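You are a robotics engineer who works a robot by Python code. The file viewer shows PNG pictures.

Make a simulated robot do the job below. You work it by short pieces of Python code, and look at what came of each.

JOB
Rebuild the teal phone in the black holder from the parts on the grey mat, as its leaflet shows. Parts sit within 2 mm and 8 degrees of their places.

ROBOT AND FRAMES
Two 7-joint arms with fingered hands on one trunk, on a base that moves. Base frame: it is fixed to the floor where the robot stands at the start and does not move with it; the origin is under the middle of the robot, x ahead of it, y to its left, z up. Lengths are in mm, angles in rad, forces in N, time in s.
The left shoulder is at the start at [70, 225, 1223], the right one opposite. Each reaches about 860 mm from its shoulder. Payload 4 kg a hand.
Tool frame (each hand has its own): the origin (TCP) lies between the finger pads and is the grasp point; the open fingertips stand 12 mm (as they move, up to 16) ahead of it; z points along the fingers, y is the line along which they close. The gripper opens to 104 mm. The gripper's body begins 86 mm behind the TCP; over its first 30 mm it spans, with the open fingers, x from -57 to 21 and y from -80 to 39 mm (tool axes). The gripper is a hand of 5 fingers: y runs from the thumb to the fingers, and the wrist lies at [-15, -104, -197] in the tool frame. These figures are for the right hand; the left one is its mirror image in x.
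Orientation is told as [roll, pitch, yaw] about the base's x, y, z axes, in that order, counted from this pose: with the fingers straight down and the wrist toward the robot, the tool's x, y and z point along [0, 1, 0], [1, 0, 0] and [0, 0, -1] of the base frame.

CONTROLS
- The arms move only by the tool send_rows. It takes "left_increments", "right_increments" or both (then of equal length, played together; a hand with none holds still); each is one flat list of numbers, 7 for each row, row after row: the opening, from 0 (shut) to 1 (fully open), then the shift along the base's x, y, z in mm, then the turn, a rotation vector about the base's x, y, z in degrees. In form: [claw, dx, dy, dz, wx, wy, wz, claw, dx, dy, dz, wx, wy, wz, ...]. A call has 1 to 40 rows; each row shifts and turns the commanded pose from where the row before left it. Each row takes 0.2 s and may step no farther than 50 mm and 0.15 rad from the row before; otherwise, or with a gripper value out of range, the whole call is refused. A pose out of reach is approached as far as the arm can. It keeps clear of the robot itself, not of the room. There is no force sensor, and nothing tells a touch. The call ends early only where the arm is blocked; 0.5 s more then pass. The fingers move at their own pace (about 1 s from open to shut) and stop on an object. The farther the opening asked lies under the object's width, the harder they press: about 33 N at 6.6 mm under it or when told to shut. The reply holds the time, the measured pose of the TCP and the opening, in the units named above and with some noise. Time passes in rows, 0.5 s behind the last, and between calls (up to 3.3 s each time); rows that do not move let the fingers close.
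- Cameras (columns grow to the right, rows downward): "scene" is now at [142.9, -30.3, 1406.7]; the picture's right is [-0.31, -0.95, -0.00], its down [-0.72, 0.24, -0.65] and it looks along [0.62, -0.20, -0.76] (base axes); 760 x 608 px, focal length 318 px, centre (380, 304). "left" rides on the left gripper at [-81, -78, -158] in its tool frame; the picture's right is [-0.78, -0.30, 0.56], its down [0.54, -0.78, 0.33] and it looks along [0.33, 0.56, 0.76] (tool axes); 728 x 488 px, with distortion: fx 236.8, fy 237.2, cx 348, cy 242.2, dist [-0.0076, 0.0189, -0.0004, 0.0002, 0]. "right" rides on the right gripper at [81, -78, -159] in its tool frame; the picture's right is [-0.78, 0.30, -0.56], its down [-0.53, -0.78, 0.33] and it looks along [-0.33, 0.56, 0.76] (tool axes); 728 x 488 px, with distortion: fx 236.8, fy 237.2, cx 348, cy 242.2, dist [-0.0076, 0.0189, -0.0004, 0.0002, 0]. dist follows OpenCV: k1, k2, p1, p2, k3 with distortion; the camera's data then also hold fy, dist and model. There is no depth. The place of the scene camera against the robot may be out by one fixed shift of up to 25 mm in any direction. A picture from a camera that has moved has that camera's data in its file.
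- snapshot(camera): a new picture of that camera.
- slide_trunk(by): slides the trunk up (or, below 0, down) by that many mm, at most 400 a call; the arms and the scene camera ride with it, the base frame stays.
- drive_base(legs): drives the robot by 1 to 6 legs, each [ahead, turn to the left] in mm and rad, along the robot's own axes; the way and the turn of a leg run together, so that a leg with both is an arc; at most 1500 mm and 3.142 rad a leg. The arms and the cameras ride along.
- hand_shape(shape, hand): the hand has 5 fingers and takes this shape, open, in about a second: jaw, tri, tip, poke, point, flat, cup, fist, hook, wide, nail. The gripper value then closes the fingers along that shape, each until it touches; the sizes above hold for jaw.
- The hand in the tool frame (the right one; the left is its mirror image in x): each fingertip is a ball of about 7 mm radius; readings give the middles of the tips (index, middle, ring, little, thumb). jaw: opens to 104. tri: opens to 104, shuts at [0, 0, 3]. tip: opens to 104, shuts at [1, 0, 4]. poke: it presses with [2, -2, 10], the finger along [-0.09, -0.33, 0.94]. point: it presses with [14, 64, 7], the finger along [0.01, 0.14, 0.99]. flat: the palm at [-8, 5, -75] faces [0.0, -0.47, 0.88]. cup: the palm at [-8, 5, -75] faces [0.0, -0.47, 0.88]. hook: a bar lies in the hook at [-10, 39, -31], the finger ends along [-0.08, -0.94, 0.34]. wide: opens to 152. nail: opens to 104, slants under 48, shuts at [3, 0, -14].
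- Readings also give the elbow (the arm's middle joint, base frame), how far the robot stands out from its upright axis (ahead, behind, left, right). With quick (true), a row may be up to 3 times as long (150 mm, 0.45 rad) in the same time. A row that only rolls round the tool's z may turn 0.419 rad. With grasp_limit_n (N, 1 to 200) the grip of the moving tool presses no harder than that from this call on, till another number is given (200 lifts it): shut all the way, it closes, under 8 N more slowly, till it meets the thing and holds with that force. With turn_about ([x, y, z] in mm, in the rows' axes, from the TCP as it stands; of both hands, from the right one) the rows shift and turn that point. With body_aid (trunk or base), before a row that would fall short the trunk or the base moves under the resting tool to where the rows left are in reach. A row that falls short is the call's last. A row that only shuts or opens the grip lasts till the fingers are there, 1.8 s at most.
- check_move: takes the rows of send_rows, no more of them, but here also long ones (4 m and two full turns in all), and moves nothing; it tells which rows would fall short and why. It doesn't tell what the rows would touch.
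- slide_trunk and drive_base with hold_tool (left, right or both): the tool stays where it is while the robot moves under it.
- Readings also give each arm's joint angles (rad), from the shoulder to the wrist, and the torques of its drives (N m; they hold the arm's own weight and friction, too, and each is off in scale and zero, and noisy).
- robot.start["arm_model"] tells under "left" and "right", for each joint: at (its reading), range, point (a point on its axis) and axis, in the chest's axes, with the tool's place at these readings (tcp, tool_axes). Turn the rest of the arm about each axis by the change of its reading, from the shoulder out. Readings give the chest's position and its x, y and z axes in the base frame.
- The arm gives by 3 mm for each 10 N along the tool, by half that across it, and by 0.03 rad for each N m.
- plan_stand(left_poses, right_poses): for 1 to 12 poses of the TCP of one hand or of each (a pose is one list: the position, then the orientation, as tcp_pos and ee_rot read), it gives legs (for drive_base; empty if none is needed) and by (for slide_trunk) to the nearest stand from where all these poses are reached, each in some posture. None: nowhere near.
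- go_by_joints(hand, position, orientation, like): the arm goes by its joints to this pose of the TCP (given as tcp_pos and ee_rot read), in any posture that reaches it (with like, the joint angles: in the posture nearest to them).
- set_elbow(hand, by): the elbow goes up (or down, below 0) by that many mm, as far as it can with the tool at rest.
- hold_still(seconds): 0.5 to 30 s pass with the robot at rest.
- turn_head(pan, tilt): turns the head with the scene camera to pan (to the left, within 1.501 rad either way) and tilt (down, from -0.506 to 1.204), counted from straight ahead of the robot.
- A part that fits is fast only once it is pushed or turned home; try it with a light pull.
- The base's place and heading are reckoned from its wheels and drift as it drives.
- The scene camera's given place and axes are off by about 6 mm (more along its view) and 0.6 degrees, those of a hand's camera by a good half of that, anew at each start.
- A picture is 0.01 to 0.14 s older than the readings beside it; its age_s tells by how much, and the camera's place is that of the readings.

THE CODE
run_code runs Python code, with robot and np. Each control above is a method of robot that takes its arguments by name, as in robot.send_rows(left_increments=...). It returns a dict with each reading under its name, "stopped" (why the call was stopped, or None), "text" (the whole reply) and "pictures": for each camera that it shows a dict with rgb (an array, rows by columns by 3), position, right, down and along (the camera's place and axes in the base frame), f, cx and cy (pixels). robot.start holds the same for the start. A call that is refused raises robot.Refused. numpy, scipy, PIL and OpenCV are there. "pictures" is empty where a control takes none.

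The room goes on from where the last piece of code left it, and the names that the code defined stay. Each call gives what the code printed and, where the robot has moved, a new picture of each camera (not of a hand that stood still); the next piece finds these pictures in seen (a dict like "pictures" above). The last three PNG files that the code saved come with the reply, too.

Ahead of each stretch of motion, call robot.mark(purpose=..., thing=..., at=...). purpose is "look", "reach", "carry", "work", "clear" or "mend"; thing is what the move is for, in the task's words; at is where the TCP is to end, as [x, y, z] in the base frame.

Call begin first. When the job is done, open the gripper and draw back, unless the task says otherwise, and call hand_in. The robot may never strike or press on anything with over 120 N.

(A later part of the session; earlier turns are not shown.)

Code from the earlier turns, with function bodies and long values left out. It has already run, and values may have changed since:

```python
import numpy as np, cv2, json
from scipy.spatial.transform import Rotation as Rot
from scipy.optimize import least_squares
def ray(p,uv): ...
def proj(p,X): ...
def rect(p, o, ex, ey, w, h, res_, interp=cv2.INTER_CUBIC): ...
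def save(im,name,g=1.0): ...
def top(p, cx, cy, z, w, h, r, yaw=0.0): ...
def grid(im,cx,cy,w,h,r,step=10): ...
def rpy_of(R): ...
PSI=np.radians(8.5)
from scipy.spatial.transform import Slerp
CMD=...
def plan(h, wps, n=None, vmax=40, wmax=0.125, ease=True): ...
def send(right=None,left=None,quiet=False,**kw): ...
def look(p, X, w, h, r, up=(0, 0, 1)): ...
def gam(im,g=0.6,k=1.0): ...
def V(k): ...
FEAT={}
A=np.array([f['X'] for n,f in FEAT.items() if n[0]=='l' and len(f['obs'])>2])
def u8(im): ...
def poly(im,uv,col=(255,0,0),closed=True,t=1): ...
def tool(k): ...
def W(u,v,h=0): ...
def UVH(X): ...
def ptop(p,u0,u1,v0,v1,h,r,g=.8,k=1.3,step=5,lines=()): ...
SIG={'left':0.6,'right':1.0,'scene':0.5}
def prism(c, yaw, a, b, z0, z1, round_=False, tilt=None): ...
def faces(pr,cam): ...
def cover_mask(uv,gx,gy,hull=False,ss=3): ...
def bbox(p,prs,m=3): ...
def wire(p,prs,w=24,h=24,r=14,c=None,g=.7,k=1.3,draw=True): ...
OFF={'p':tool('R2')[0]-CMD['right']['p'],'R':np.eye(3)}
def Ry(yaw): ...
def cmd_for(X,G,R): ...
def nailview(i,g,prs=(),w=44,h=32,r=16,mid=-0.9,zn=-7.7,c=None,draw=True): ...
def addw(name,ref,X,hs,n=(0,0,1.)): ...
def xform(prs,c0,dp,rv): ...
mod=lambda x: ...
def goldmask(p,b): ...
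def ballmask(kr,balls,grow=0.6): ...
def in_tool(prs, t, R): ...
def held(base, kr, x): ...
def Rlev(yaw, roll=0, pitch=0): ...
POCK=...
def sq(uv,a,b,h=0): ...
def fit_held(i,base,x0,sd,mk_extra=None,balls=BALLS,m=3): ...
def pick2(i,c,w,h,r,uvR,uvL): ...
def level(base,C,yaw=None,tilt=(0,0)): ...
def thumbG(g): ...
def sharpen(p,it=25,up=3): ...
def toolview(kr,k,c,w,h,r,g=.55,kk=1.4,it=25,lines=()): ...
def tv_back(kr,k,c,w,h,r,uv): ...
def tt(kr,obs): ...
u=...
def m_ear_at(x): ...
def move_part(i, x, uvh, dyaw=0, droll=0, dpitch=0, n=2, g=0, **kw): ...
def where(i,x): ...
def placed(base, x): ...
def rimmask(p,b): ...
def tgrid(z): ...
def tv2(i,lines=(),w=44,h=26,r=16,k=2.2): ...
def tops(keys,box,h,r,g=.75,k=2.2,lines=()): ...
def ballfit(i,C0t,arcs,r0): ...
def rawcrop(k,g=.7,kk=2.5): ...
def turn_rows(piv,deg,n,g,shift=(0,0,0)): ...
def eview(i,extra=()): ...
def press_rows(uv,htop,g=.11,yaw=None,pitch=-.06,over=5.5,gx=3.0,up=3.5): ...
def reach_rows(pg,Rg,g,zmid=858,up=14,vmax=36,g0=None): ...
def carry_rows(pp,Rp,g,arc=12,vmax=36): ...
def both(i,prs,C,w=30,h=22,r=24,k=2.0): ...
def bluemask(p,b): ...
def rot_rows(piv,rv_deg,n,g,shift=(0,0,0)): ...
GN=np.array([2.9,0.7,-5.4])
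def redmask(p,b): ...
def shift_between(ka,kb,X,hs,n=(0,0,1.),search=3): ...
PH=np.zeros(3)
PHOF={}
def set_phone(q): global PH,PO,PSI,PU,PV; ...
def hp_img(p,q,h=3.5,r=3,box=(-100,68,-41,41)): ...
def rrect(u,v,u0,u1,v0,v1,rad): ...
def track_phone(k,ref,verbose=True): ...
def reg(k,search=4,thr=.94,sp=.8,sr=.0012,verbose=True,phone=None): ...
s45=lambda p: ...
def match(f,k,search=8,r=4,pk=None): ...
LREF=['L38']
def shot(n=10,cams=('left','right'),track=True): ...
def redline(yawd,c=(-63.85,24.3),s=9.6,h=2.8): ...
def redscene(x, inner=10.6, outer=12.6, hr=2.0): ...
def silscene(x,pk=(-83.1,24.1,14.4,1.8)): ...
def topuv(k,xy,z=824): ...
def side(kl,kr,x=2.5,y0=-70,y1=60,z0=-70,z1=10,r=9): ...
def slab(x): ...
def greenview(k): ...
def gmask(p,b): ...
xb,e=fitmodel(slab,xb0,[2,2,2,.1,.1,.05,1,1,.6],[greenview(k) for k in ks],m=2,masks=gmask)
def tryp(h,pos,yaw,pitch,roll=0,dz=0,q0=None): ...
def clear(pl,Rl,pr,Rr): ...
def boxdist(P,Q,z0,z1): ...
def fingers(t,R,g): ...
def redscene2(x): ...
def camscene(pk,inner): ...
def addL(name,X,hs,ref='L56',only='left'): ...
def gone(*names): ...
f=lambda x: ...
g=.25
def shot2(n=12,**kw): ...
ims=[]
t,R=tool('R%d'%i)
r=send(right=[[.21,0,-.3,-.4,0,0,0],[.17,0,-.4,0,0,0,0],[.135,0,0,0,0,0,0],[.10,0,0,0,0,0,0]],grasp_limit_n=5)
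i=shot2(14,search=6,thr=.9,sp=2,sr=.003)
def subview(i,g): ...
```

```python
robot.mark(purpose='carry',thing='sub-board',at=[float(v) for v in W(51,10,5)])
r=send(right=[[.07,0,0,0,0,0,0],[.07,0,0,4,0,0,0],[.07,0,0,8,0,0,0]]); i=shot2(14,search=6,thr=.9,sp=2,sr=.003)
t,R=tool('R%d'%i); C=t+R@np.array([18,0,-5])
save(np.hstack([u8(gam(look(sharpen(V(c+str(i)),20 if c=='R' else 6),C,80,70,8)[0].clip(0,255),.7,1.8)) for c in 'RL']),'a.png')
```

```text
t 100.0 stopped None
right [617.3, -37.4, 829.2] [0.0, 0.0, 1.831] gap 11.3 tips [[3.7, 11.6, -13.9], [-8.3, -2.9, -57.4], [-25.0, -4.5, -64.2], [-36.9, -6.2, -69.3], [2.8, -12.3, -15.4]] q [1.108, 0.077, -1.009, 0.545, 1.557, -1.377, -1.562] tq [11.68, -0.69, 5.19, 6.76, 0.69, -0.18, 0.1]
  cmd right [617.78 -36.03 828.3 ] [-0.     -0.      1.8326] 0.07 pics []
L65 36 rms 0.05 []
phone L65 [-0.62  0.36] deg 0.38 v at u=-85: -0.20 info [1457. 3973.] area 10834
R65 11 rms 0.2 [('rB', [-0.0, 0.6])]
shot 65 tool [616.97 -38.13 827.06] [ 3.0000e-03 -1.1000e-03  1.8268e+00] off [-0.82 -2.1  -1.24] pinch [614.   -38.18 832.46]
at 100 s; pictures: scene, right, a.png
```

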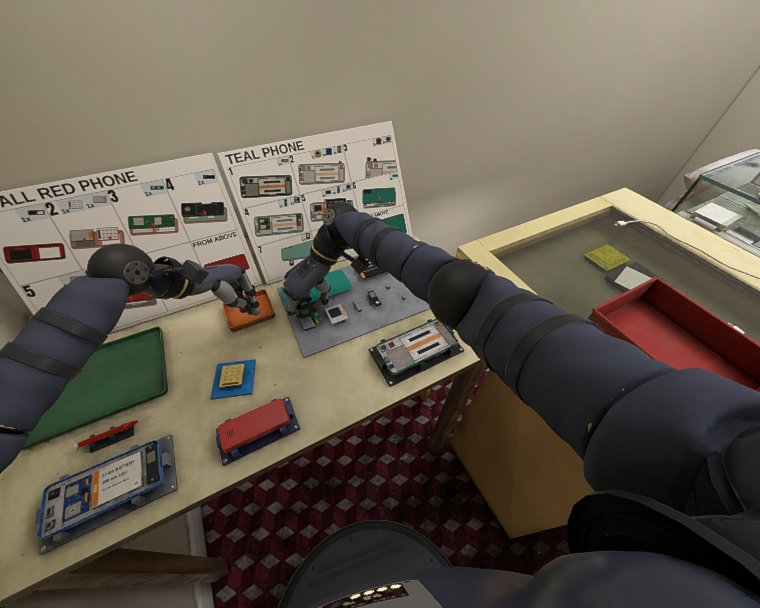

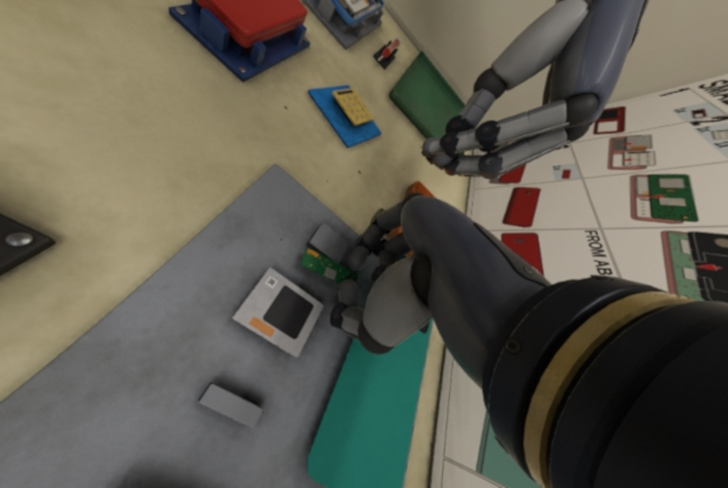

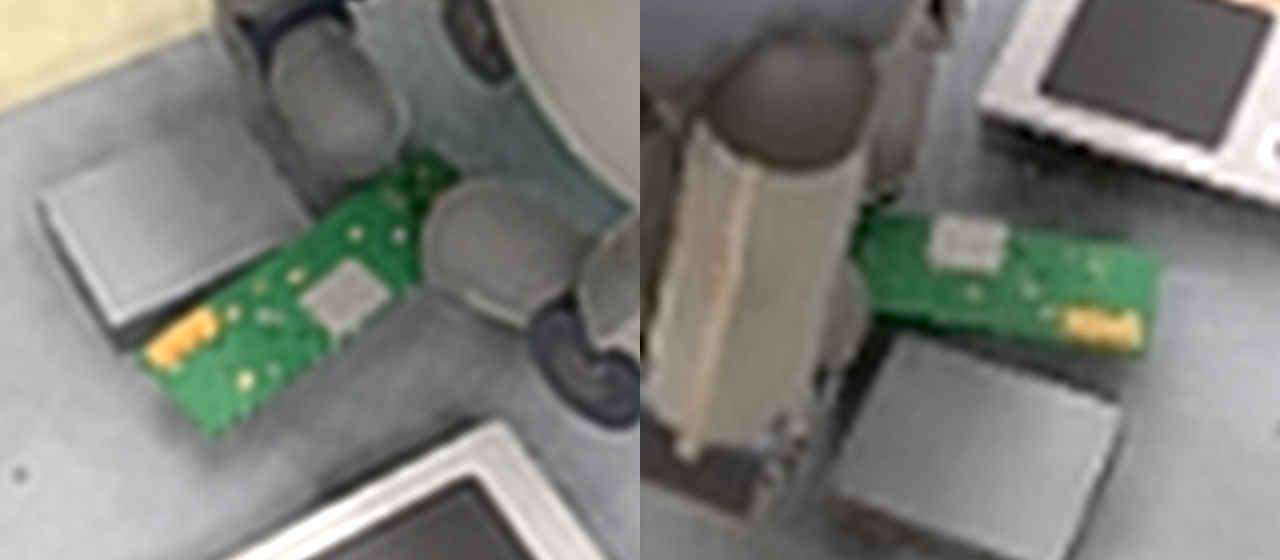

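```python
def poseQ(yaw,roll=0,pitch=0): return (Rot.from_euler('z',yaw)*Rot.from_euler('y',pitch)*Rot.from_euler('x',roll)).as_matrix()
def make_tex(k,C,Q,a,b,t,r=4,edge=.9,it=None):
    # part axes: x ahead (b long), y left (a wide); C = middle of the top face
    p=sharpen(V(k),(20 if k[0]=='R' else 5) if it is None else it); T=rect(p,C+Q[:,0]*b/2+Q[:,1]*a/2,-Q[:,1],-Q[:,0],a,b,r,cv2.INTER_LANCZOS4).astype(np.float32)
    e=int(round(edge*r)); T=cv2.copyMakeBorder(T[e:-e,e:-e],e,e,e,e,cv2.BORDER_REPLICATE)
    return dict(T=T,a=a,b=b,t=t,r=r)
def tprs(tx,C,Q): return xform([prism((0,0),0,tx['a'],tx['b'],-tx['t'],0)],[0,0,0],np.array(C,float),Rot.from_matrix(Q).as_rotvec())
_RC={}
def tex_res(p,tx,C,Q,box,w=None,ss=2,ret=False):
    x0,y0,x1,y1=box; key=(id(p),tuple(box),ss)
    if key not in _RC:
        gx,gy=np.meshgrid(x0-.5+(np.arange((x1-x0)*ss)+.5)/ss,y0-.5+(np.arange((y1-y0)*ss)+.5)/ss)
        _RC[key]=(gx,gy,ray(p,np.c_[gx.ravel(),gy.ravel()]).reshape(*gx.shape,3),p)
    gx,gy,D,_=_RC[key]; n=Q[:,2]; s=((C-p['position'])@n)/(D@n); L=(p['position']+D*s[...,None]-C)@Q
    T=cv2.remap(tx['T'],((tx['a']/2-L[...,1])*tx['r']-.5).astype(np.float32),((tx['b']/2-L[...,0])*tx['r']-.5).astype(np.float32),cv2.INTER_LINEAR,borderMode=cv2.BORDER_REPLICATE)
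    Fs=[f for f in faces(tprs(tx,C,Q)[0],p['position'])]; left=np.ones(gx.shape); Ms=[]
    for f in Fs[::-1]:
        if f is None: continue
        m=np.minimum(cover_mask(proj(p,f[1]),gx,gy,False,ss),1)*left; left=left-m; Ms.append(m)
    a=(gx-gx.mean())/(x1-x0); b=(gy-gy.mean())/(y1-y0); M=Ms[0]
    bl=lambda m:cv2.resize(cv2.GaussianBlur(m.astype(np.float32),(0,0),SIG[p['cam']]*ss*.92,borderType=cv2.BORDER_REPLICATE),(x1-x0,y1-y0),interpolation=cv2.INTER_AREA).reshape((x1-x0)*(y1-y0),-1)
    B0=np.hstack([bl(m) for m in Ms+[left,left*a,left*b,left*a*a,left*b*b,left*a*b]]); MT=T*M[...,None]/100
    B1=[bl(m) for m in(MT,MT*a[...,None],MT*b[...,None],MT*(a*a)[...,None],MT*(b*b)[...,None])]
    I=p['rgb'][y0:y1,x0:x1].reshape(-1,3); w=np.ones(len(I)) if w is None else w.ravel(); out=[]
    for c in range(3):
        B=np.c_[B0,np.stack([q[:,c] for q in B1],1)].astype(float); Bw=B*w[:,None]; co=np.linalg.solve(Bw.T@Bw+np.eye(B.shape[1])*.01,Bw.T@(I[:,c]*w)); out.append(B@co)
    out=np.stack(out,1)
    return out.reshape(y1-y0,x1-x0,3) if ret else ((out-I)*w[:,None]).ravel()
def near_mask(p,prs,box,m):
    h=np.zeros((box[3]-box[1],box[2]-box[0]),np.uint8); q=proj(p,np.vstack(prs[0][:2]))-box[:2]
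    cv2.fillConvexPoly(h,cv2.convexHull(np.round(q).astype(np.int32)),1); return cv2.dilate(h,cv2.getStructuringElement(cv2.MORPH_ELLIPSE,(2*m+1,2*m+1))).astype(float)
def fit_tex(tx,C,Q,keys,sd=(1,1,1,.1,.05,.05),masks=None,m=2,rounds=2,verbose=True,wts=None):
    ps=[V(k) if isinstance(k,str) else k for k in keys]; sd=np.array(sd,float); C0=np.array(C,float); Q0=Q; d=np.zeros(6); wts=wts or [1]*len(ps)
    po=lambda d:(C0+d[:3]*sd[:3],Q0@Rot.from_rotvec(d[3:]*sd[3:]).as_matrix())
    for rd in range(rounds):
        _RC.clear(); prs=tprs(tx,*po(d)); boxes=[np.array(bbox(p,prs,m+1)) for p in ps]
        wm=[near_mask(p,prs,b,m)*(1 if masks is None else masks(p,b)) for p,b in zip(ps,boxes)]
        f=lambda d:np.concatenate([tex_res(p,tx,*po(d),b,w)/4*k_ for p,b,w,k_ in zip(ps,boxes,wm,wts)]+[d*2])
        st=np.minimum(.3,np.array([.06,.06,.06,.006,.003,.003])/sd)
        def jac(d): return np.stack([(f(d+np.eye(6)[j]*st[j])-f(d-np.eye(6)[j]*st[j]))/(2*st[j]) for j in range(6)],1)
        s=least_squares(f,d,jac,loss='soft_l1',f_scale=1.5,max_nfev=14); d=s.x
    C,Q=po(d); e=np.sqrt((s.fun**2).sum()/max(1,3*sum(w.sum() for w in wm)))*4
    if verbose: report(C,Q,e)
    fit_tex.last=(ps,boxes,wm,C,Q,tx); return C,Q
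def report(C,Q,e=0):
    y,pt,ro=Rot.from_matrix(Q).as_euler('ZYX')
    print('top centre',C.round(2),'uvh',UVH(C).round(2),'yaw %.2f (to phone %.2f) left-up %.1f far-down %.1f err %.1f'%(np.degrees(y),np.degrees(y-PSI),np.degrees(ro),np.degrees(pt),e))
def texshow(z=8,g=1.8):
    ps,boxes,wm,C,Q,tx=fit_tex.last; out=[]
    for p,b,w in zip(ps,boxes,wm):
        I=p['rgb'][b[1]:b[3],b[0]:b[2]]; s=tex_res(p,tx,C,Q,b,w,ret=True)*(w[...,None]>0)
        out.append(cv2.resize(np.hstack([I,s]).astype(np.float32),None,fx=z,fy=z,interpolation=cv2.INTER_CUBIC))
    Wd=max(o.shape[1] for o in out); return gam(np.clip(np.vstack([np.pad(o,((0,0),(0,Wd-o.shape[1]),(0,0))) for o in out]),0,255),.7,g)
def handmask(kr,g,extra=.8):
    a=np.linspace(0,1,5)[:,None]; L=[]
    for P,Qq,r in(([3,g/2+7,-12.8],[3,g/2+24,-16],6.6),([3,g/2+24,-16],[3,g/2+40,-36],8),([3,g/2+40,-36],[3,g/2+22,-72],9.5),([2.2,-g/2-7.6,-14],[1.5,-g/2-29,-21.5],8.2),([1.5,-g/2-29,-21.5],[1.5,-g/2-33,-55],9.5)):
        L+=[(*c,r+extra) for c in np.array(P)*(1-a)+np.array(Qq)*a]
    L+=[(0,g/2+15,-85,20),(-15,g/2+15,-85,20),(0,-30,-65,22)]
    return ballmask(kr,L)
C63=np.array([601.25,-44.7,822.5]); Q63=poseQ(np.radians(35.5))
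txs=make_tex('R63',C63,Q63,14.5,48.4,.9)
C,Q=fit_tex(txs,C63,Q63,['R63','L63'],masks=handmask('R63',27.7))
C,Q=fit_tex(txs,np.array([600.3,-43.9,822.5]),poseQ(np.radians(20.5)),['R64','L64'],masks=handmask('R64',13))
t4,R4=tool('R64'); t,R=tool('R65'); C,Q=fit_tex(txs,t+R@R4.T@(C-t4),R@R4.T@Q,['R65','L65'],sd=(2,2,2,.15,.1,.1),masks=handmask('R65',11.3),rounds=3)
save(texshow(),'a.png'); save(cv2.resize(txs['T'],None,fx=3,fy=3),'b.png',1.6)
cT,QT=R.T@(C-t),R.T@Q; print(cT.round(2))
```

```text
top centre [601.11 -44.89 822.93] uvh [-173.71  175.46  -17.93] yaw 35.80 (to phone 25.97) left-up 1.9 far-down 0.1 err 4.8
top centre [600.86 -44.48 823.06] uvh [-174.16  175.28  -17.8 ] yaw 19.71 (to phone 9.88) left-up 1.0 far-down -1.1 err 4.9
top centre [599.68 -44.18 833.45] uvh [-174.65  174.17   -7.41] yaw 20.22 (to phone 10.39) left-up 2.2 far-down -0.9 err 5.2
[18.27 -1.47 -6.34]
at 100 s; pictures: a.png, b.png
```

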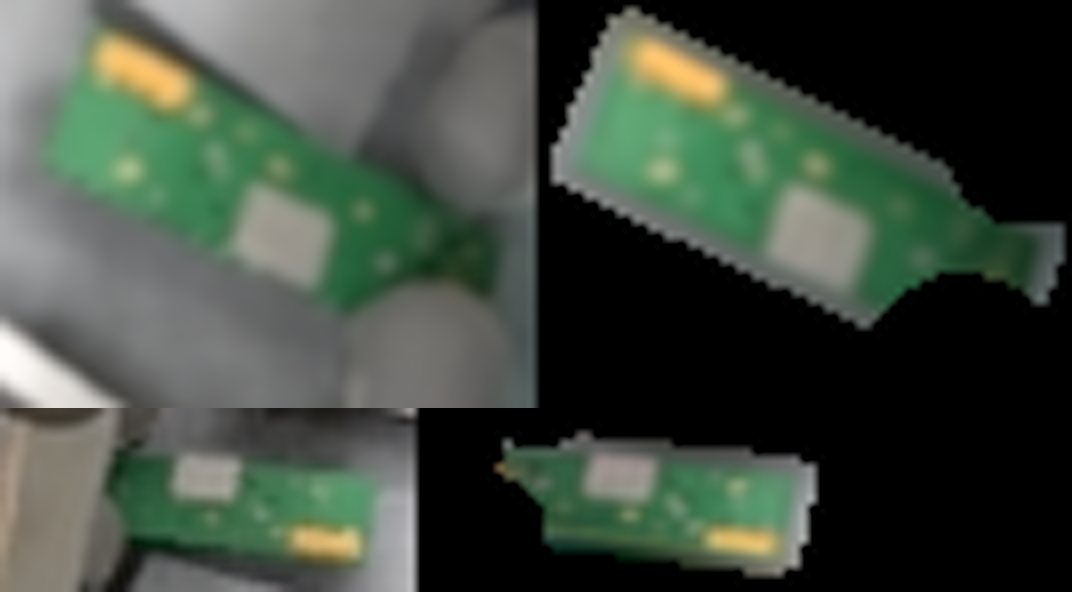

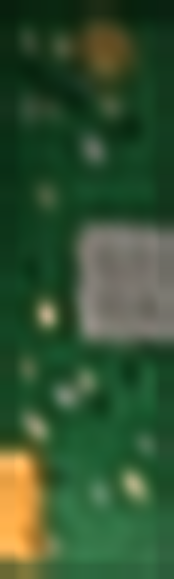

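```python
def hand_for(Cw,Qw,cT,QT):
    R=Qw@QT.T; return Cw-R@cT,R
def go_part(uvh,yaw,roll,pitch,cT,QT):
    t,R=hand_for(W(*uvh),poseQ(PSI+np.radians(yaw),np.radians(roll),np.radians(pitch)),cT,QT)
    return t-OFF['p'],OFF['R'].T@R
OFF['p']=np.array([.3,-1.9,-.7]); OFF['R']=np.eye(3)
pp,Rp=go_part((51,-7.3,7.5),0,-8,-1,cT,QT); print(pp,np.degrees(rpy_of(Rp)))
a=CMD['right']['p']; sl=Slerp([0,1],Rot.from_matrix([CMD['right']['R'],Rp])); g=.07
rows=plan('right',[(a+[-5,-8,11],None,g),((a+pp)/2*[1,1,0]+[0,0,862],sl(.55).as_matrix(),g),(pp+[0,0,8],Rp,g),(pp,None,g)],vmax=38); print(np.round(rows,1))
robot.mark(purpose='carry',thing='sub-board',at=[float(v) for v in pp])
r=send(right=rows); i=shot2(16,search=6,thr=.9,sp=2,sr=.003)
t,R=tool('R%d'%i); C,Q=fit_tex(txs,t+R@cT,R@QT,['R%d'%i,'L%d'%i],sd=(1.5,1.5,1.5,.05,.03,.05),masks=handmask('R%d'%i,11.3)); print((R.T@(C-t)).round(2))
pl=[(sq((51.1,-7.3),14.8,50.5,1.3),(0,255,0)),(tprs(txs,C,Q)[0][1],(255,0,255))]
save(tops(['R%d'%i,'L%d'%i],(25,75,-42,40),1.3,12,lines=pl),'a.png')
```

```text
[ 477.37916104 -293.9154824   842.8549853 ] [-0.93242414 10.12339072 94.0100436 ]
[[  0.1  -1.7  -2.7   5.    0.    0.    0. ]
 [  0.1  -3.3  -5.3   6.   -0.   -0.   -0. ]
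 [  0.1  -6.  -10.3   5.   -0.8  -0.2  -0.8]
 [  0.1  -9.3 -16.9   5.4  -0.9  -0.2  -1. ]
 [  0.1 -12.4 -23.2   5.2  -1.   -0.3  -1.1]
 [  0.1 -14.5 -27.4   4.2  -1.1  -0.3  -1.2]
 [  0.1 -15.1 -28.4   2.5  -1.1  -0.3  -1.2]
 [  0.1 -14.5 -26.9   0.3  -1.   -0.3  -1.1]
 [  0.1 -17.2 -31.7  -0.7  -0.9  -0.2  -1. ]
 [  0.1 -17.4 -32.   -1.5  -0.8  -0.2  -0.9]
 [  0.1 -14.5 -26.5  -2.1  -0.8  -0.2  -0.9]
 [  0.1  -9.6 -17.6  -2.6  -0.7  -0.2  -0.8]
 [  0.1  -4.4  -8.   -2.7  -0.6  -0.2  -0.7]
 [  0.1  -0.5  -1.   -3.6  -0.3  -0.1  -0.3]
 [  0.1   0.    0.   -5.9   0.    0.    0. ]]
t 103.4 stopped None
right [477.8, -294.6, 843.4] [-0.013, 0.177, 1.644] gap 11.3 tips [[3.7, 11.6, -13.9], [-8.3, -2.9, -57.4], [-25.0, -4.5, -64.2], [-36.9, -6.2, -69.3], [2.8, -12.3, -15.4]] q [0.775, 0.991, -0.969, 1.597, 1.602, -1.293, -1.234] tq [7.2, 6.06, 9.5, 4.92, 0.4, 0.11, 0.1]
  cmd right [ 477.38 -293.92  842.85] [-0.0163  0.1767  1.6408] 0.07 pics []
L66 35 rms 0.09 []
phone L66 [-0.56  0.36] deg 0.38 v at u=-85: -0.20 info [ 900. 2987.] area 8145
R66 11 rms 0.52 [('sA', [-0.6, 0.6]), ('sB', [0.8, -0.7]), ('mNL', [1.8, 0.8])]
shot 66 tool [ 477.53 -296.2   842.3 ] [-0.011   0.1733  1.6399] off [ 0.15 -2.29 -0.56] pinch [ 474.46 -294.8   847.46]
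top centre [ 459.47 -297.85  847.13] uvh [51.31 -7.28  6.27] yaw 10.49 (to phone 0.66) left-up -8.0 far-down -0.5 err 10.1
[18.08 -1.23 -4.9 ]
at 103 s; pictures: scene, right, a.png
```

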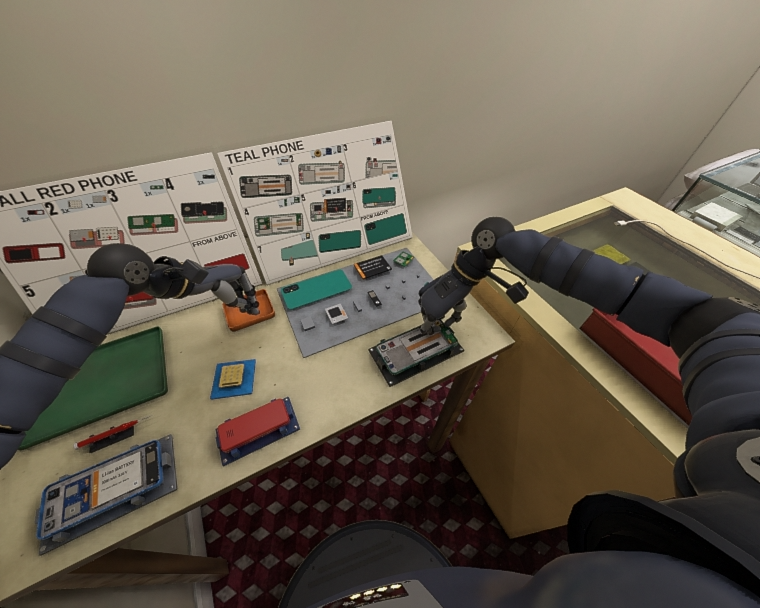

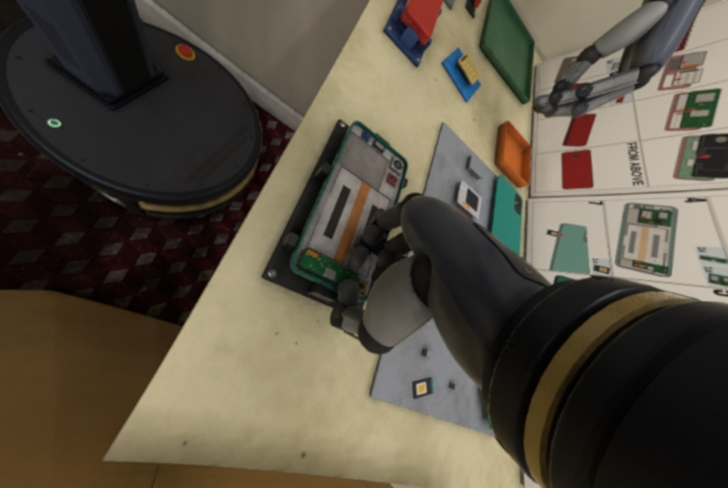

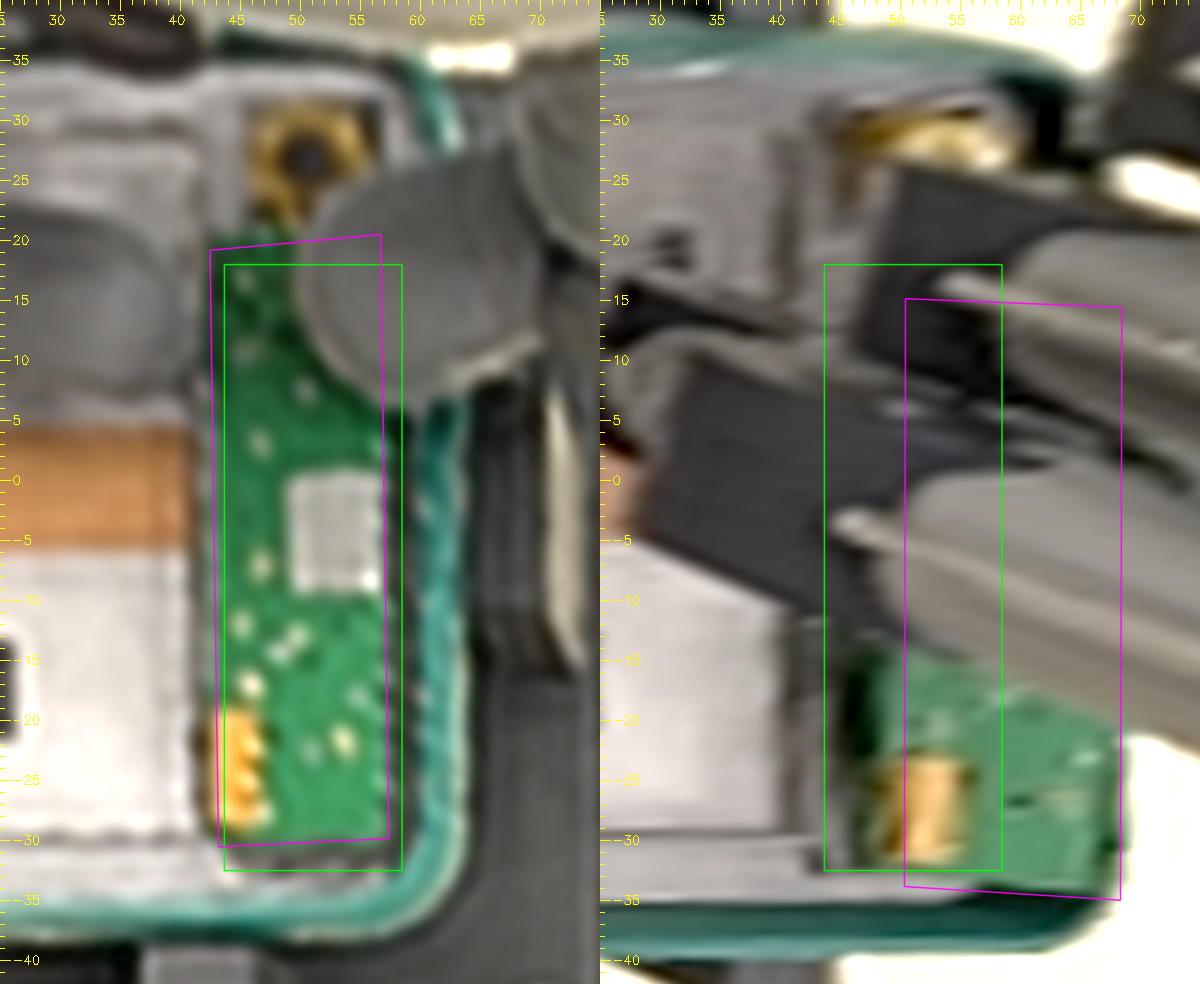

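```python
for n_ in('sA','sB','sC','rA','rB','mNL','rS'): FEAT[n_]['static']=False
reg('R%d'%i,search=6,thr=.9,sp=2,sr=.003); t,R=tool('R%d'%i); print(t.round(2),rpy_of(R).round(4))
PHs=PH.copy(); ims=[]
for k in['R2','R1','R57','L62']:
    set_phone(PHOF.get('L'+k[1:],np.zeros(3))); ims.append(ptop(sharpen(V(k),20 if k[0]=='R' else 6),34,68,-41,38,1.0,11,.9,1.6,lines=[(sq((51.1,-7.3),14.8,50.5,1.0),(0,255,0))]))
set_phone(PHs); save(np.hstack(ims),'a.png'); print(list(PHOF)[:5])
```

```text
R66 8 rms 0.09 []
[ 477.51 -296.23  842.32] [-0.011   0.1734  1.64  ]
['L1', 'L11', 'L25', 'L38', 'L40']
at 103 s; pictures: a.png
```

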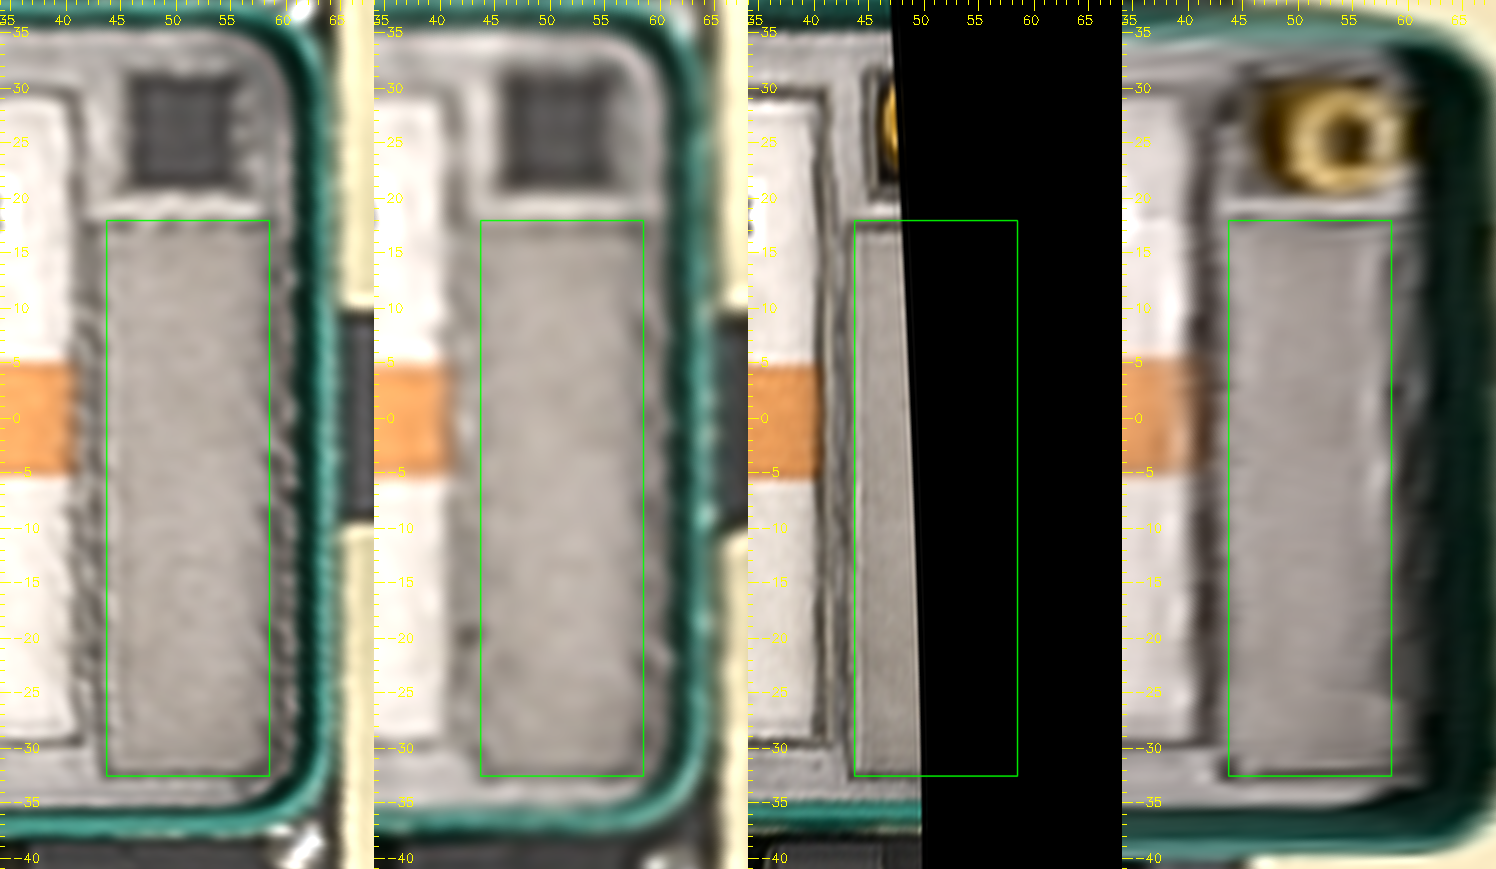

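```python
k='R%d'%i; hm=handmask(k,11.3,1.5)
C,Q=fit_tex(txs,t+R@cT,R@QT,[k,'L%d'%i],sd=(2,2,3,.15,.12,.05),masks=hm,rounds=3); print((R.T@(C-t)).round(2))
def corners(tx,C,Q): print('bottom corners (near-left, near-right, far-right, far-left):',UVH(tprs(tx,C,Q)[0][0]).round(2).tolist())
corners(txs,C,Q); print('pinch',UVH(t+R@GN).round(2))
save(texshow(12),'b.png')
pl=[(sq((51.1,-7.25),15.3,50.1,1.3),(0,255,0)),(tprs(txs,C,Q)[0][1],(255,0,255)),(tprs(txs,C,Q)[0][0],(0,255,255))]
save(tops([k,'L%d'%i],(35,75,-42,25),1.3,14,k=1.8,lines=pl),'a.png')
```

```text
top centre [ 459.56 -297.78  846.87] uvh [51.25 -7.18  6.01] yaw 10.73 (to phone 0.90) left-up -7.8 far-down 0.3 err 10.3
[17.97 -1.09 -4.63]
bottom corners (near-left, near-right, far-right, far-left): [[44.57, -31.49, 4.26], [58.94, -31.26, 6.23], [58.18, 17.13, 5.97], [43.82, 16.9, 4.0]]
pinch [50.88  8.    6.62]
at 103 s; pictures: a.png
```

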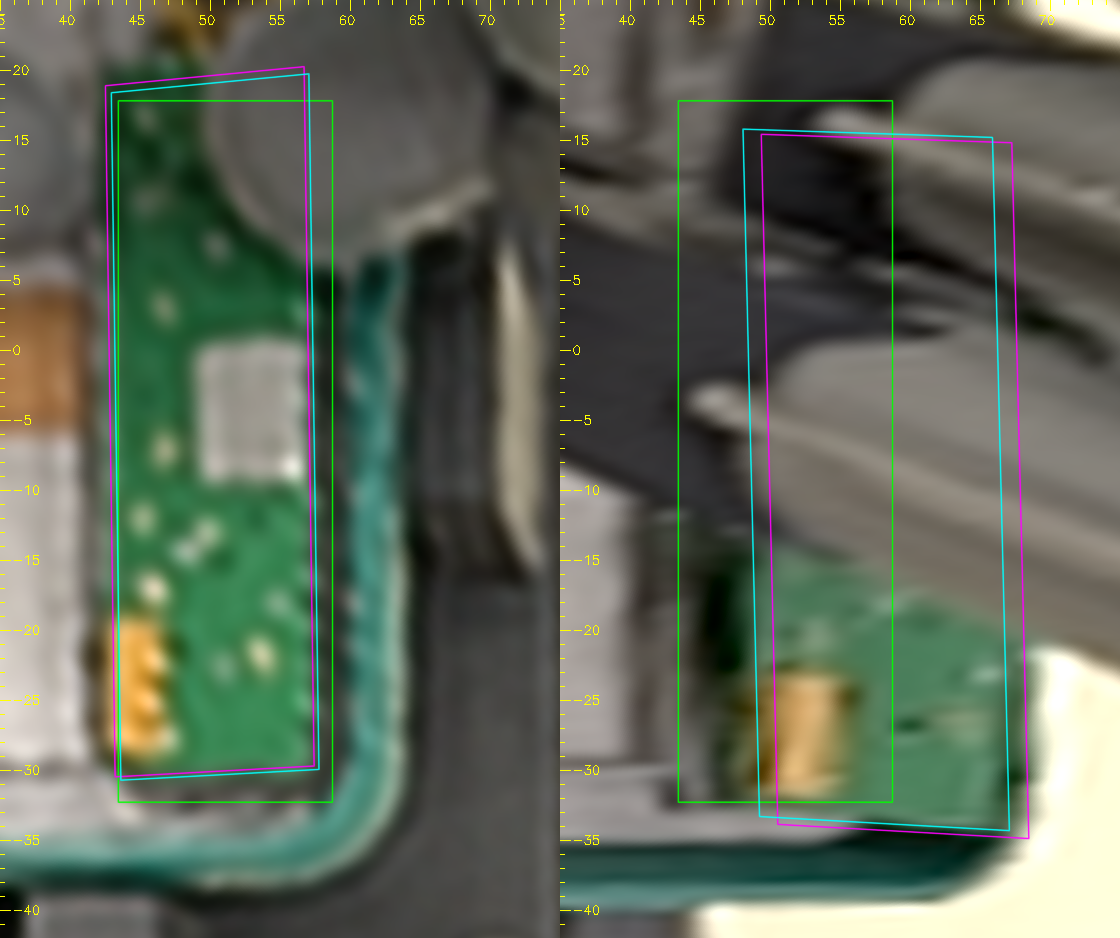

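```python
Cq=np.array([601.1,-44.9,822.95]); Qq=poseQ(np.radians(35.8)); ims=[]
for k_,Cc,Qc in(('R63',Cq,Qq),('L63',Cq,Qq),('R49',xb[:3],poseQ(xb[3],xb[4],xb[5]))):
    p=sharpen(V(k_),20 if k_[0]=='R' else 5); a_,b_,r_=22,56,14
    im=u8(gam(rect(p,Cc+Qc[:,0]*b_/2+Qc[:,1]*a_/2,-Qc[:,1],-Qc[:,0],a_,b_,r_,cv2.INTER_LANCZOS4).clip(0,255),.7,1.8))
    poly(im,(np.array([[-7.25,-24.2],[7.25,-24.2],[7.25,24.2],[-7.25,24.2]])+[a_/2,b_/2])*r_-.5,(255,0,255)); ims.append(im)
save(np.hstack(ims),'a.png')
```

```text
at 103 s; pictures: a.png
```

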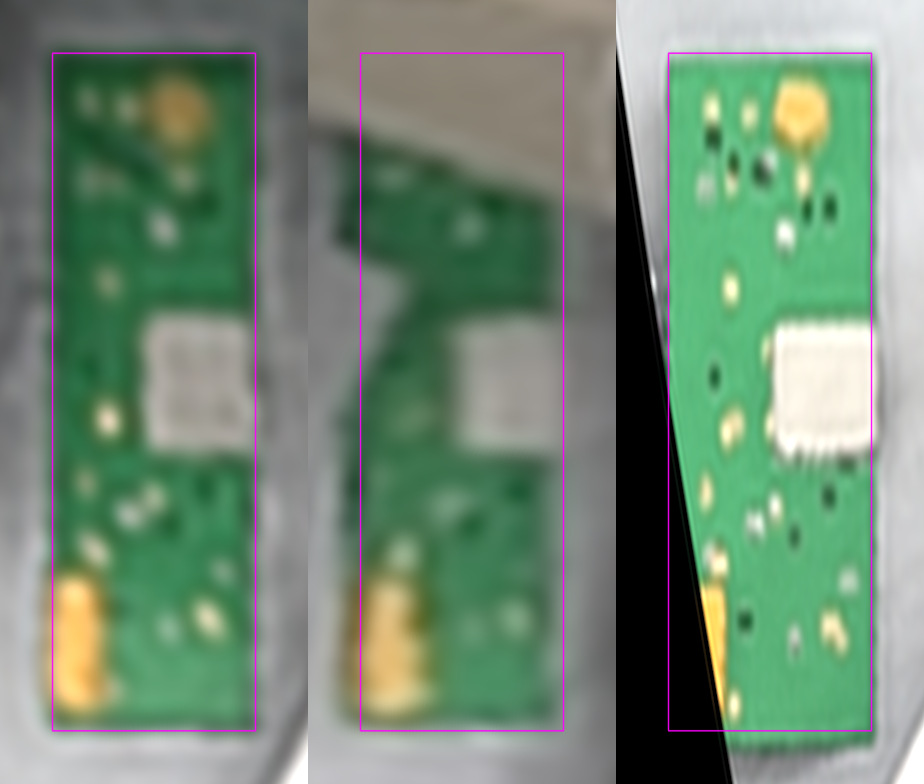

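```python
import matplotlib; matplotlib.use('Agg'); import matplotlib.pyplot as plt
def prof_u(k,u0,u1,v0,v1,h,it=15):
    PHs=PH.copy(); set_phone(PHOF.get('L'+k[1:].rstrip('b'),np.zeros(3)))
    A=rect(sharpen(V(k),it if k[0]=='R' else 3),W(u0,v1,h),PU,-PV,u1-u0,v1-v0,10,cv2.INTER_CUBIC).mean(0); set_phone(PHs); return u0+(np.arange(len(A))+.5)/10,A
def prof_v(k,u0,u1,v0,v1,h,it=15):
    PHs=PH.copy(); set_phone(PHOF.get('L'+k[1:].rstrip('b'),np.zeros(3)))
    A=rect(sharpen(V(k),it if k[0]=='R' else 3),W(u0,v1,h),PU,-PV,u1-u0,v1-v0,10,cv2.INTER_CUBIC).mean(1)[::-1]; set_phone(PHs); return v0+(np.arange(len(A))+.5)/10,A
fig,ax=plt.subplots(3,1,figsize=(14,12))
for k_ in['R57','R58b','R2','R1','R7','L62']:
    u,A=prof_u(k_,36,66,-28,-10,1.2); ax[0].plot(u,A.mean(1)/A[20:30].mean(),label=k_+str(UVH(V(k_)['position']).round()))
ax[0].legend(); 
for v0 in(-18,-10,-2,4,10):
    u,A=prof_u('R%d'%i,36,66,v0,v0+6,1.2); gr=(A[:,1]-A[:,0])/(A.sum(1)); ax[1].plot(u,gr,label=str(v0))
u,A=prof_u('R%d'%i,36,66,-28,-10,1.2); ax[1].plot(u,A[:,0]/300,'k'); ax[1].legend()
for k_ in['R%d'%i,'R2','L62']:
    v,A=prof_v(k_,48,55,-40,25,1.2); ax[2].plot(v,A[:,0]/A[:,0].max(),label=k_)
ax[2].legend()
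for a in ax: a.grid(True,which='both'); a.minorticks_on()
plt.tight_layout(); plt.savefig('a.png'); plt.close(); print(UVH(V('R%d'%i)['position']))
```

```text
Traceback (most recent call last):
  File "code125", line 1, in <module>
    import matplotlib; matplotlib.use('Agg'); import matplotlib.pyplot as plt
    ^^^^^^^^^^^^^^^^^
ModuleNotFoundError: No module named 'matplotlib'
at 103 s; pictures: none, as the robot has not moved
```

```python
def prof(k,u0,u1,v0,v1,h,axis,it=15):
    PHs=PH.copy(); set_phone(PHOF.get('L'+k[1:].rstrip('b'),np.zeros(3)))
    A=rect(sharpen(V(k),it if k[0]=='R' else 3),W(u0,v1,h),PU,-PV,u1-u0,v1-v0,10,cv2.INTER_CUBIC); set_phone(PHs)
    if axis=='u': A=A.mean(0); return u0+(np.arange(len(A))+.5)/10,A
    A=A.mean(1)[::-1]; return v0+(np.arange(len(A))+.5)/10,A
def plot(curves,x0,x1,Wd=1300,H=330):
    im=np.full((H,Wd,3),255,np.uint8); X=lambda x:(np.array(x)-x0)/(x1-x0)*Wd
    for x in range(int(np.ceil(x0)),int(x1)+1):
        cv2.line(im,(int(X(x)),0),(int(X(x)),H),(150,150,150) if x%5==0 else(225,225,225)); 
        if x%5==0 or x1-x0<=32: cv2.putText(im,str(x),(int(X(x))-10,H-4),0,.42,(0,0,0))
    cols=[(220,0,0),(0,150,0),(0,0,230),(200,120,0),(170,0,170),(0,160,160),(0,0,0)]
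    for j,(x,y,l) in enumerate(curves):
        y=(y-y.min())/(np.ptp(y)+1e-9); cv2.polylines(im,[np.round(np.c_[X(x),H-22-y*(H-34)]).astype(np.int32)],False,cols[j%7],1,cv2.LINE_AA); cv2.putText(im,l,(5,14+14*j),0,.42,cols[j%7])
    return im
c1=[(lambda u,A:(u,A[:,0],k_+str(UVH(V(k_)['position']).round())))(*prof(k_,36,66 if k_!='R57' else 48,-28,-10,1.2,'u')) for k_ in['R57','R2','R7','L62','R%d'%i]]
c2=[(lambda u,A:(u,(A[:,1]-A[:,0])/(A.sum(1)+20),str(v0)))(*prof('R%d'%i,36,66,v0,v0+5,1.2,'u')) for v0 in(-16,1,7,12)]
c3=[(lambda u,A:(u,A[:,0],k_))(*prof(k_,48,55,-40,25,1.2,'v')) for k_ in['R%d'%i,'R2','L62']]
save(np.vstack([plot(c1,36,66),plot(c2,36,66),plot(c3,-40,25)]),'a.png')
```

```text
at 103 s; pictures: a.png
```

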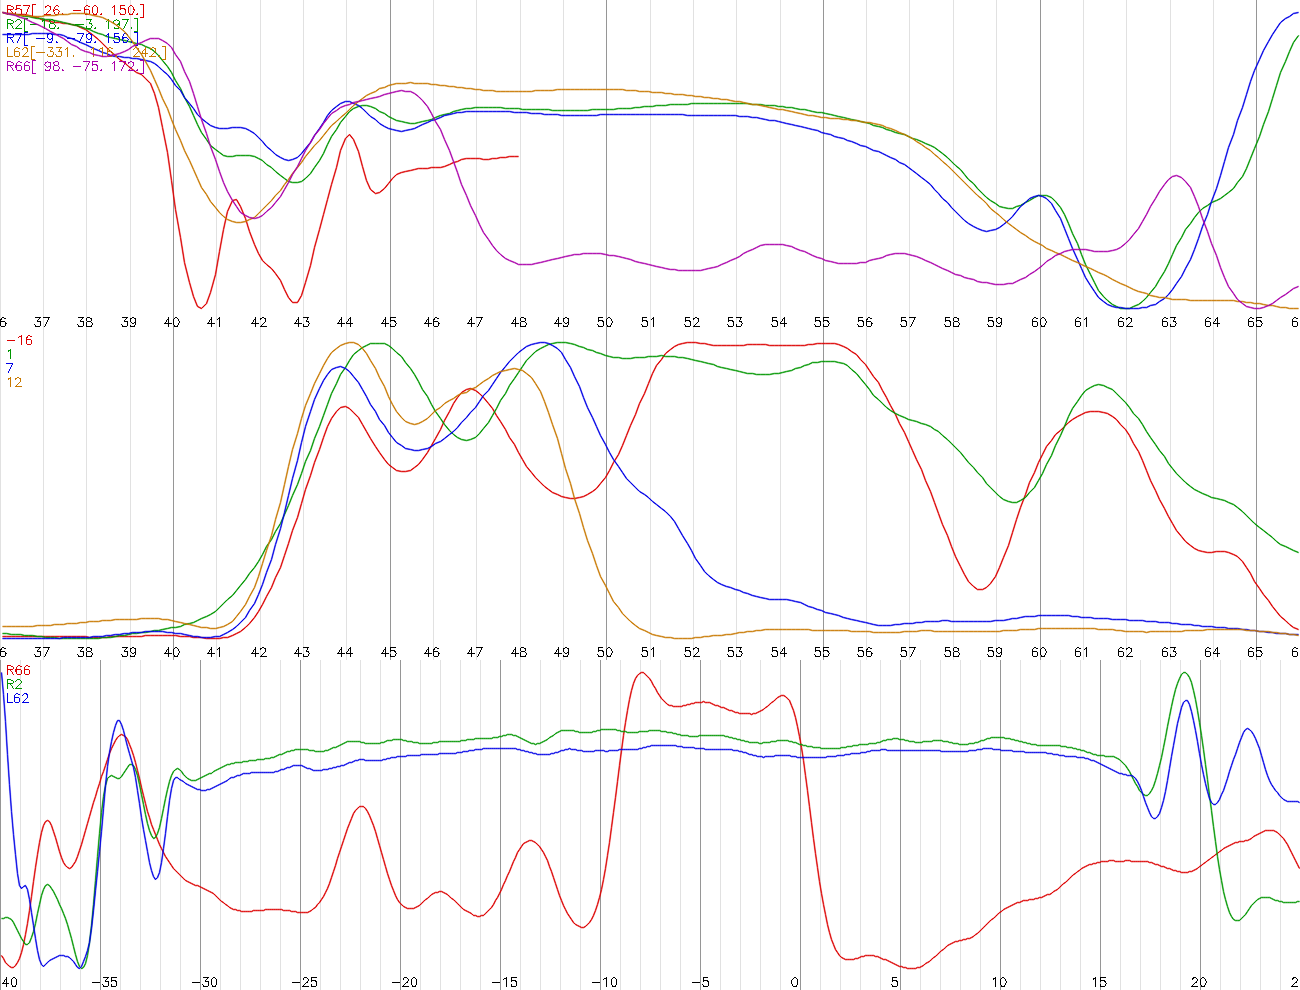

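```python
POCK['sub']=(51.8,-7.3); t,R=tool('R%d'%i); piv=W(44.6,8,5.2)-t
# index down 1 deg = about -PV ; near end up 1.5 deg = about -PU
rows=rot_rows(piv,-PV*1.0-PU*1.5,2,g,shift=(0,0,-2.8)); print(np.round(rows,2), Rot.from_rotvec(np.radians(-PV*1.0-PU*1.5)).apply([-PU,-PV])[:,2])
r=send(right=rows); i=shot2(16,search=6,thr=.92,sp=1.5,sr=.002)
def subedges(i):
    t,R=tool('R%d'%i); print('pinch',UVH(t+R@GN).round(2))
    c2=[(lambda u,A:(u,(A[:,1]-A[:,0])/(A.sum(1)+20),str(v0)))(*prof('R%d'%i,36,66,v0,v0+3,1.2,'u')) for v0 in(-18,-12,2,12)]
    save(plot(c2,36,66),'b.png')
    pl=[(sq(POCK['sub'],15.2,50.4,1.2),(0,255,0))]
    save(tops(['R%d'%i,'L%d'%i],(35,75,-42,25),1.2,14,k=1.8,lines=pl),'a.png')
subedges(i)
```

```text
[[ 0.07 -0.04 -0.04 -1.36 -0.62  0.65 -0.  ]
 [ 0.07 -0.04 -0.04 -1.36 -0.62  0.65 -0.  ]] [-0.01745041  0.02617562]
t 104.2 stopped None
right [477.4, -294.7, 840.5] [0.01, 0.195, 1.645] gap 11.3 tips [[3.7, 11.6, -13.9], [-8.3, -2.9, -57.4], [-25.0, -4.5, -64.2], [-36.9, -6.2, -69.3], [2.8, -12.3, -15.4]] q [0.787, 0.974, -0.981, 1.58, 1.588, -1.318, -1.22] tq [7.3, 5.62, 9.26, 4.84, 0.46, -0.04, 0.09]
  cmd right [ 477.29 -294.    840.13] [0.0085 0.1966 1.6454] 0.07 pics []
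L67 35 rms 0.08 []
phone L67 [-0.57  0.39] deg 0.39 v at u=-85: -0.20 info [ 875. 2740.] area 7764
R67 9 rms 0.06 []
shot 67 tool [ 477.79 -296.18  839.58] [0.0124 0.1915 1.6428] off [ 0.49 -2.19 -0.55] pinch [ 474.84 -294.67  844.78]
pinch [50.81  8.37  3.92]
at 104 s; pictures: scene, b.png, a.png
```

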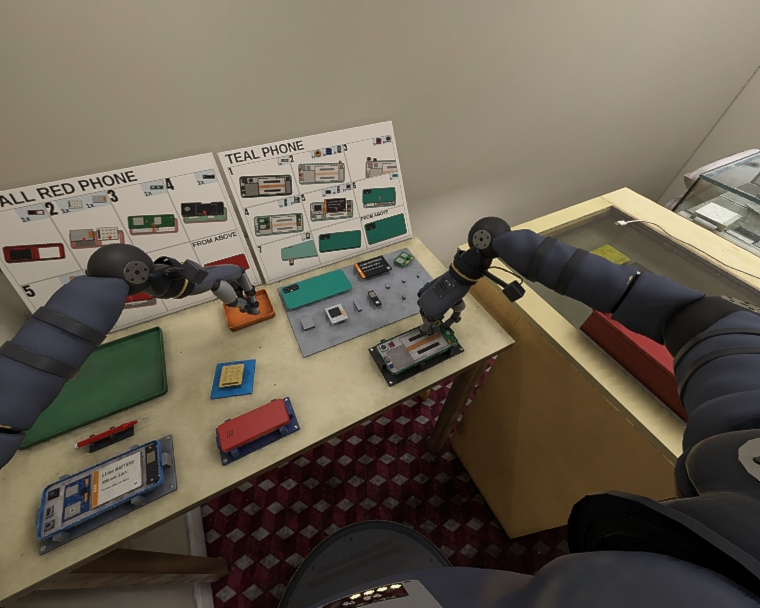

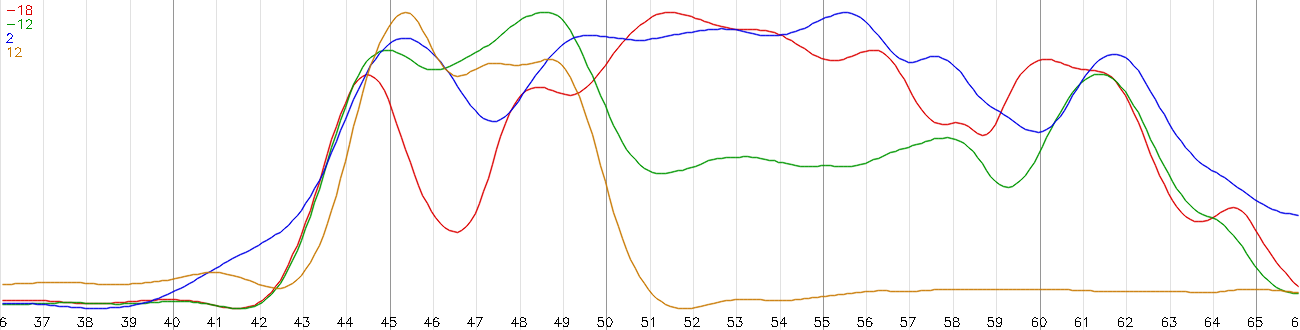

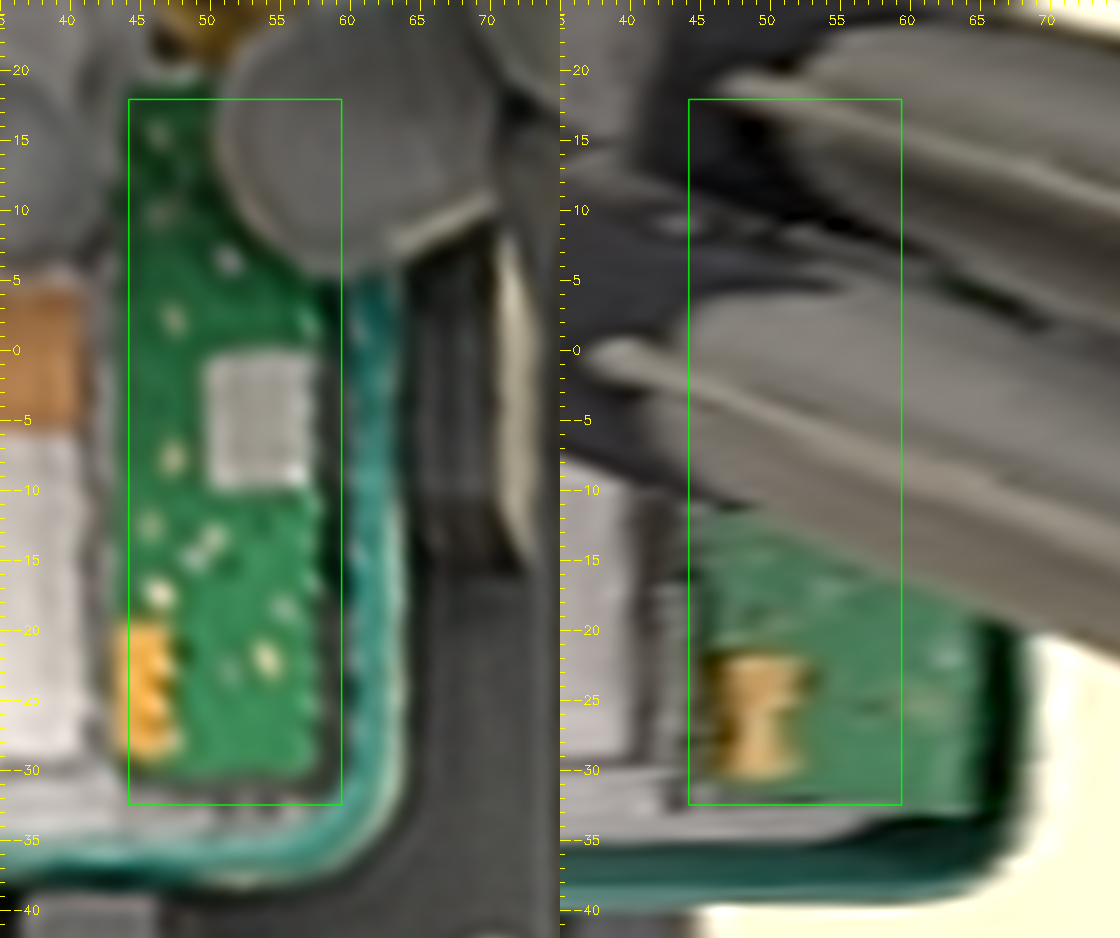

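```python
t,R=tool('R%d'%i); piv=W(51.5,-5,3.5)-t
rows=rot_rows(piv,[0,0,.95],1,g,shift=-PV*.5+PU*.05)+[[g,0,0,-1.1,0,0,0]]
r=send(right=rows); i=shot2(16,search=6,thr=.92,sp=1.5,sr=.002); subedges(i)
```

```text
t 105.0 stopped None
right [477.0, -294.4, 840.3] [0.01, 0.193, 1.663] gap 11.3 tips [[3.7, 11.6, -13.9], [-8.3, -2.9, -57.4], [-25.0, -4.5, -64.2], [-36.9, -6.2, -69.3], [2.8, -12.3, -15.4]] q [0.789, 0.97, -0.981, 1.576, 1.59, -1.325, -1.236] tq [6.67, 6.0, 8.86, 5.04, 0.4, 0.06, 0.09]
  cmd right [ 476.78 -293.87  839.03] [0.0085 0.1966 1.662 ] 0.07 pics []
L68 36 rms 0.08 []
phone L68 [-0.58  0.42] deg 0.41 v at u=-85: -0.19 info [ 876. 2773.] area 7656
R68 8 rms 0.11 []
shot 68 tool [ 477.39 -295.92  839.25] [0.0118 0.1917 1.6607] off [ 0.6  -2.05  0.22] pinch [ 474.41 -294.46  844.45]
pinch [50.54  7.94  3.58]
at 105 s; pictures: scene, b.png, a.png
```

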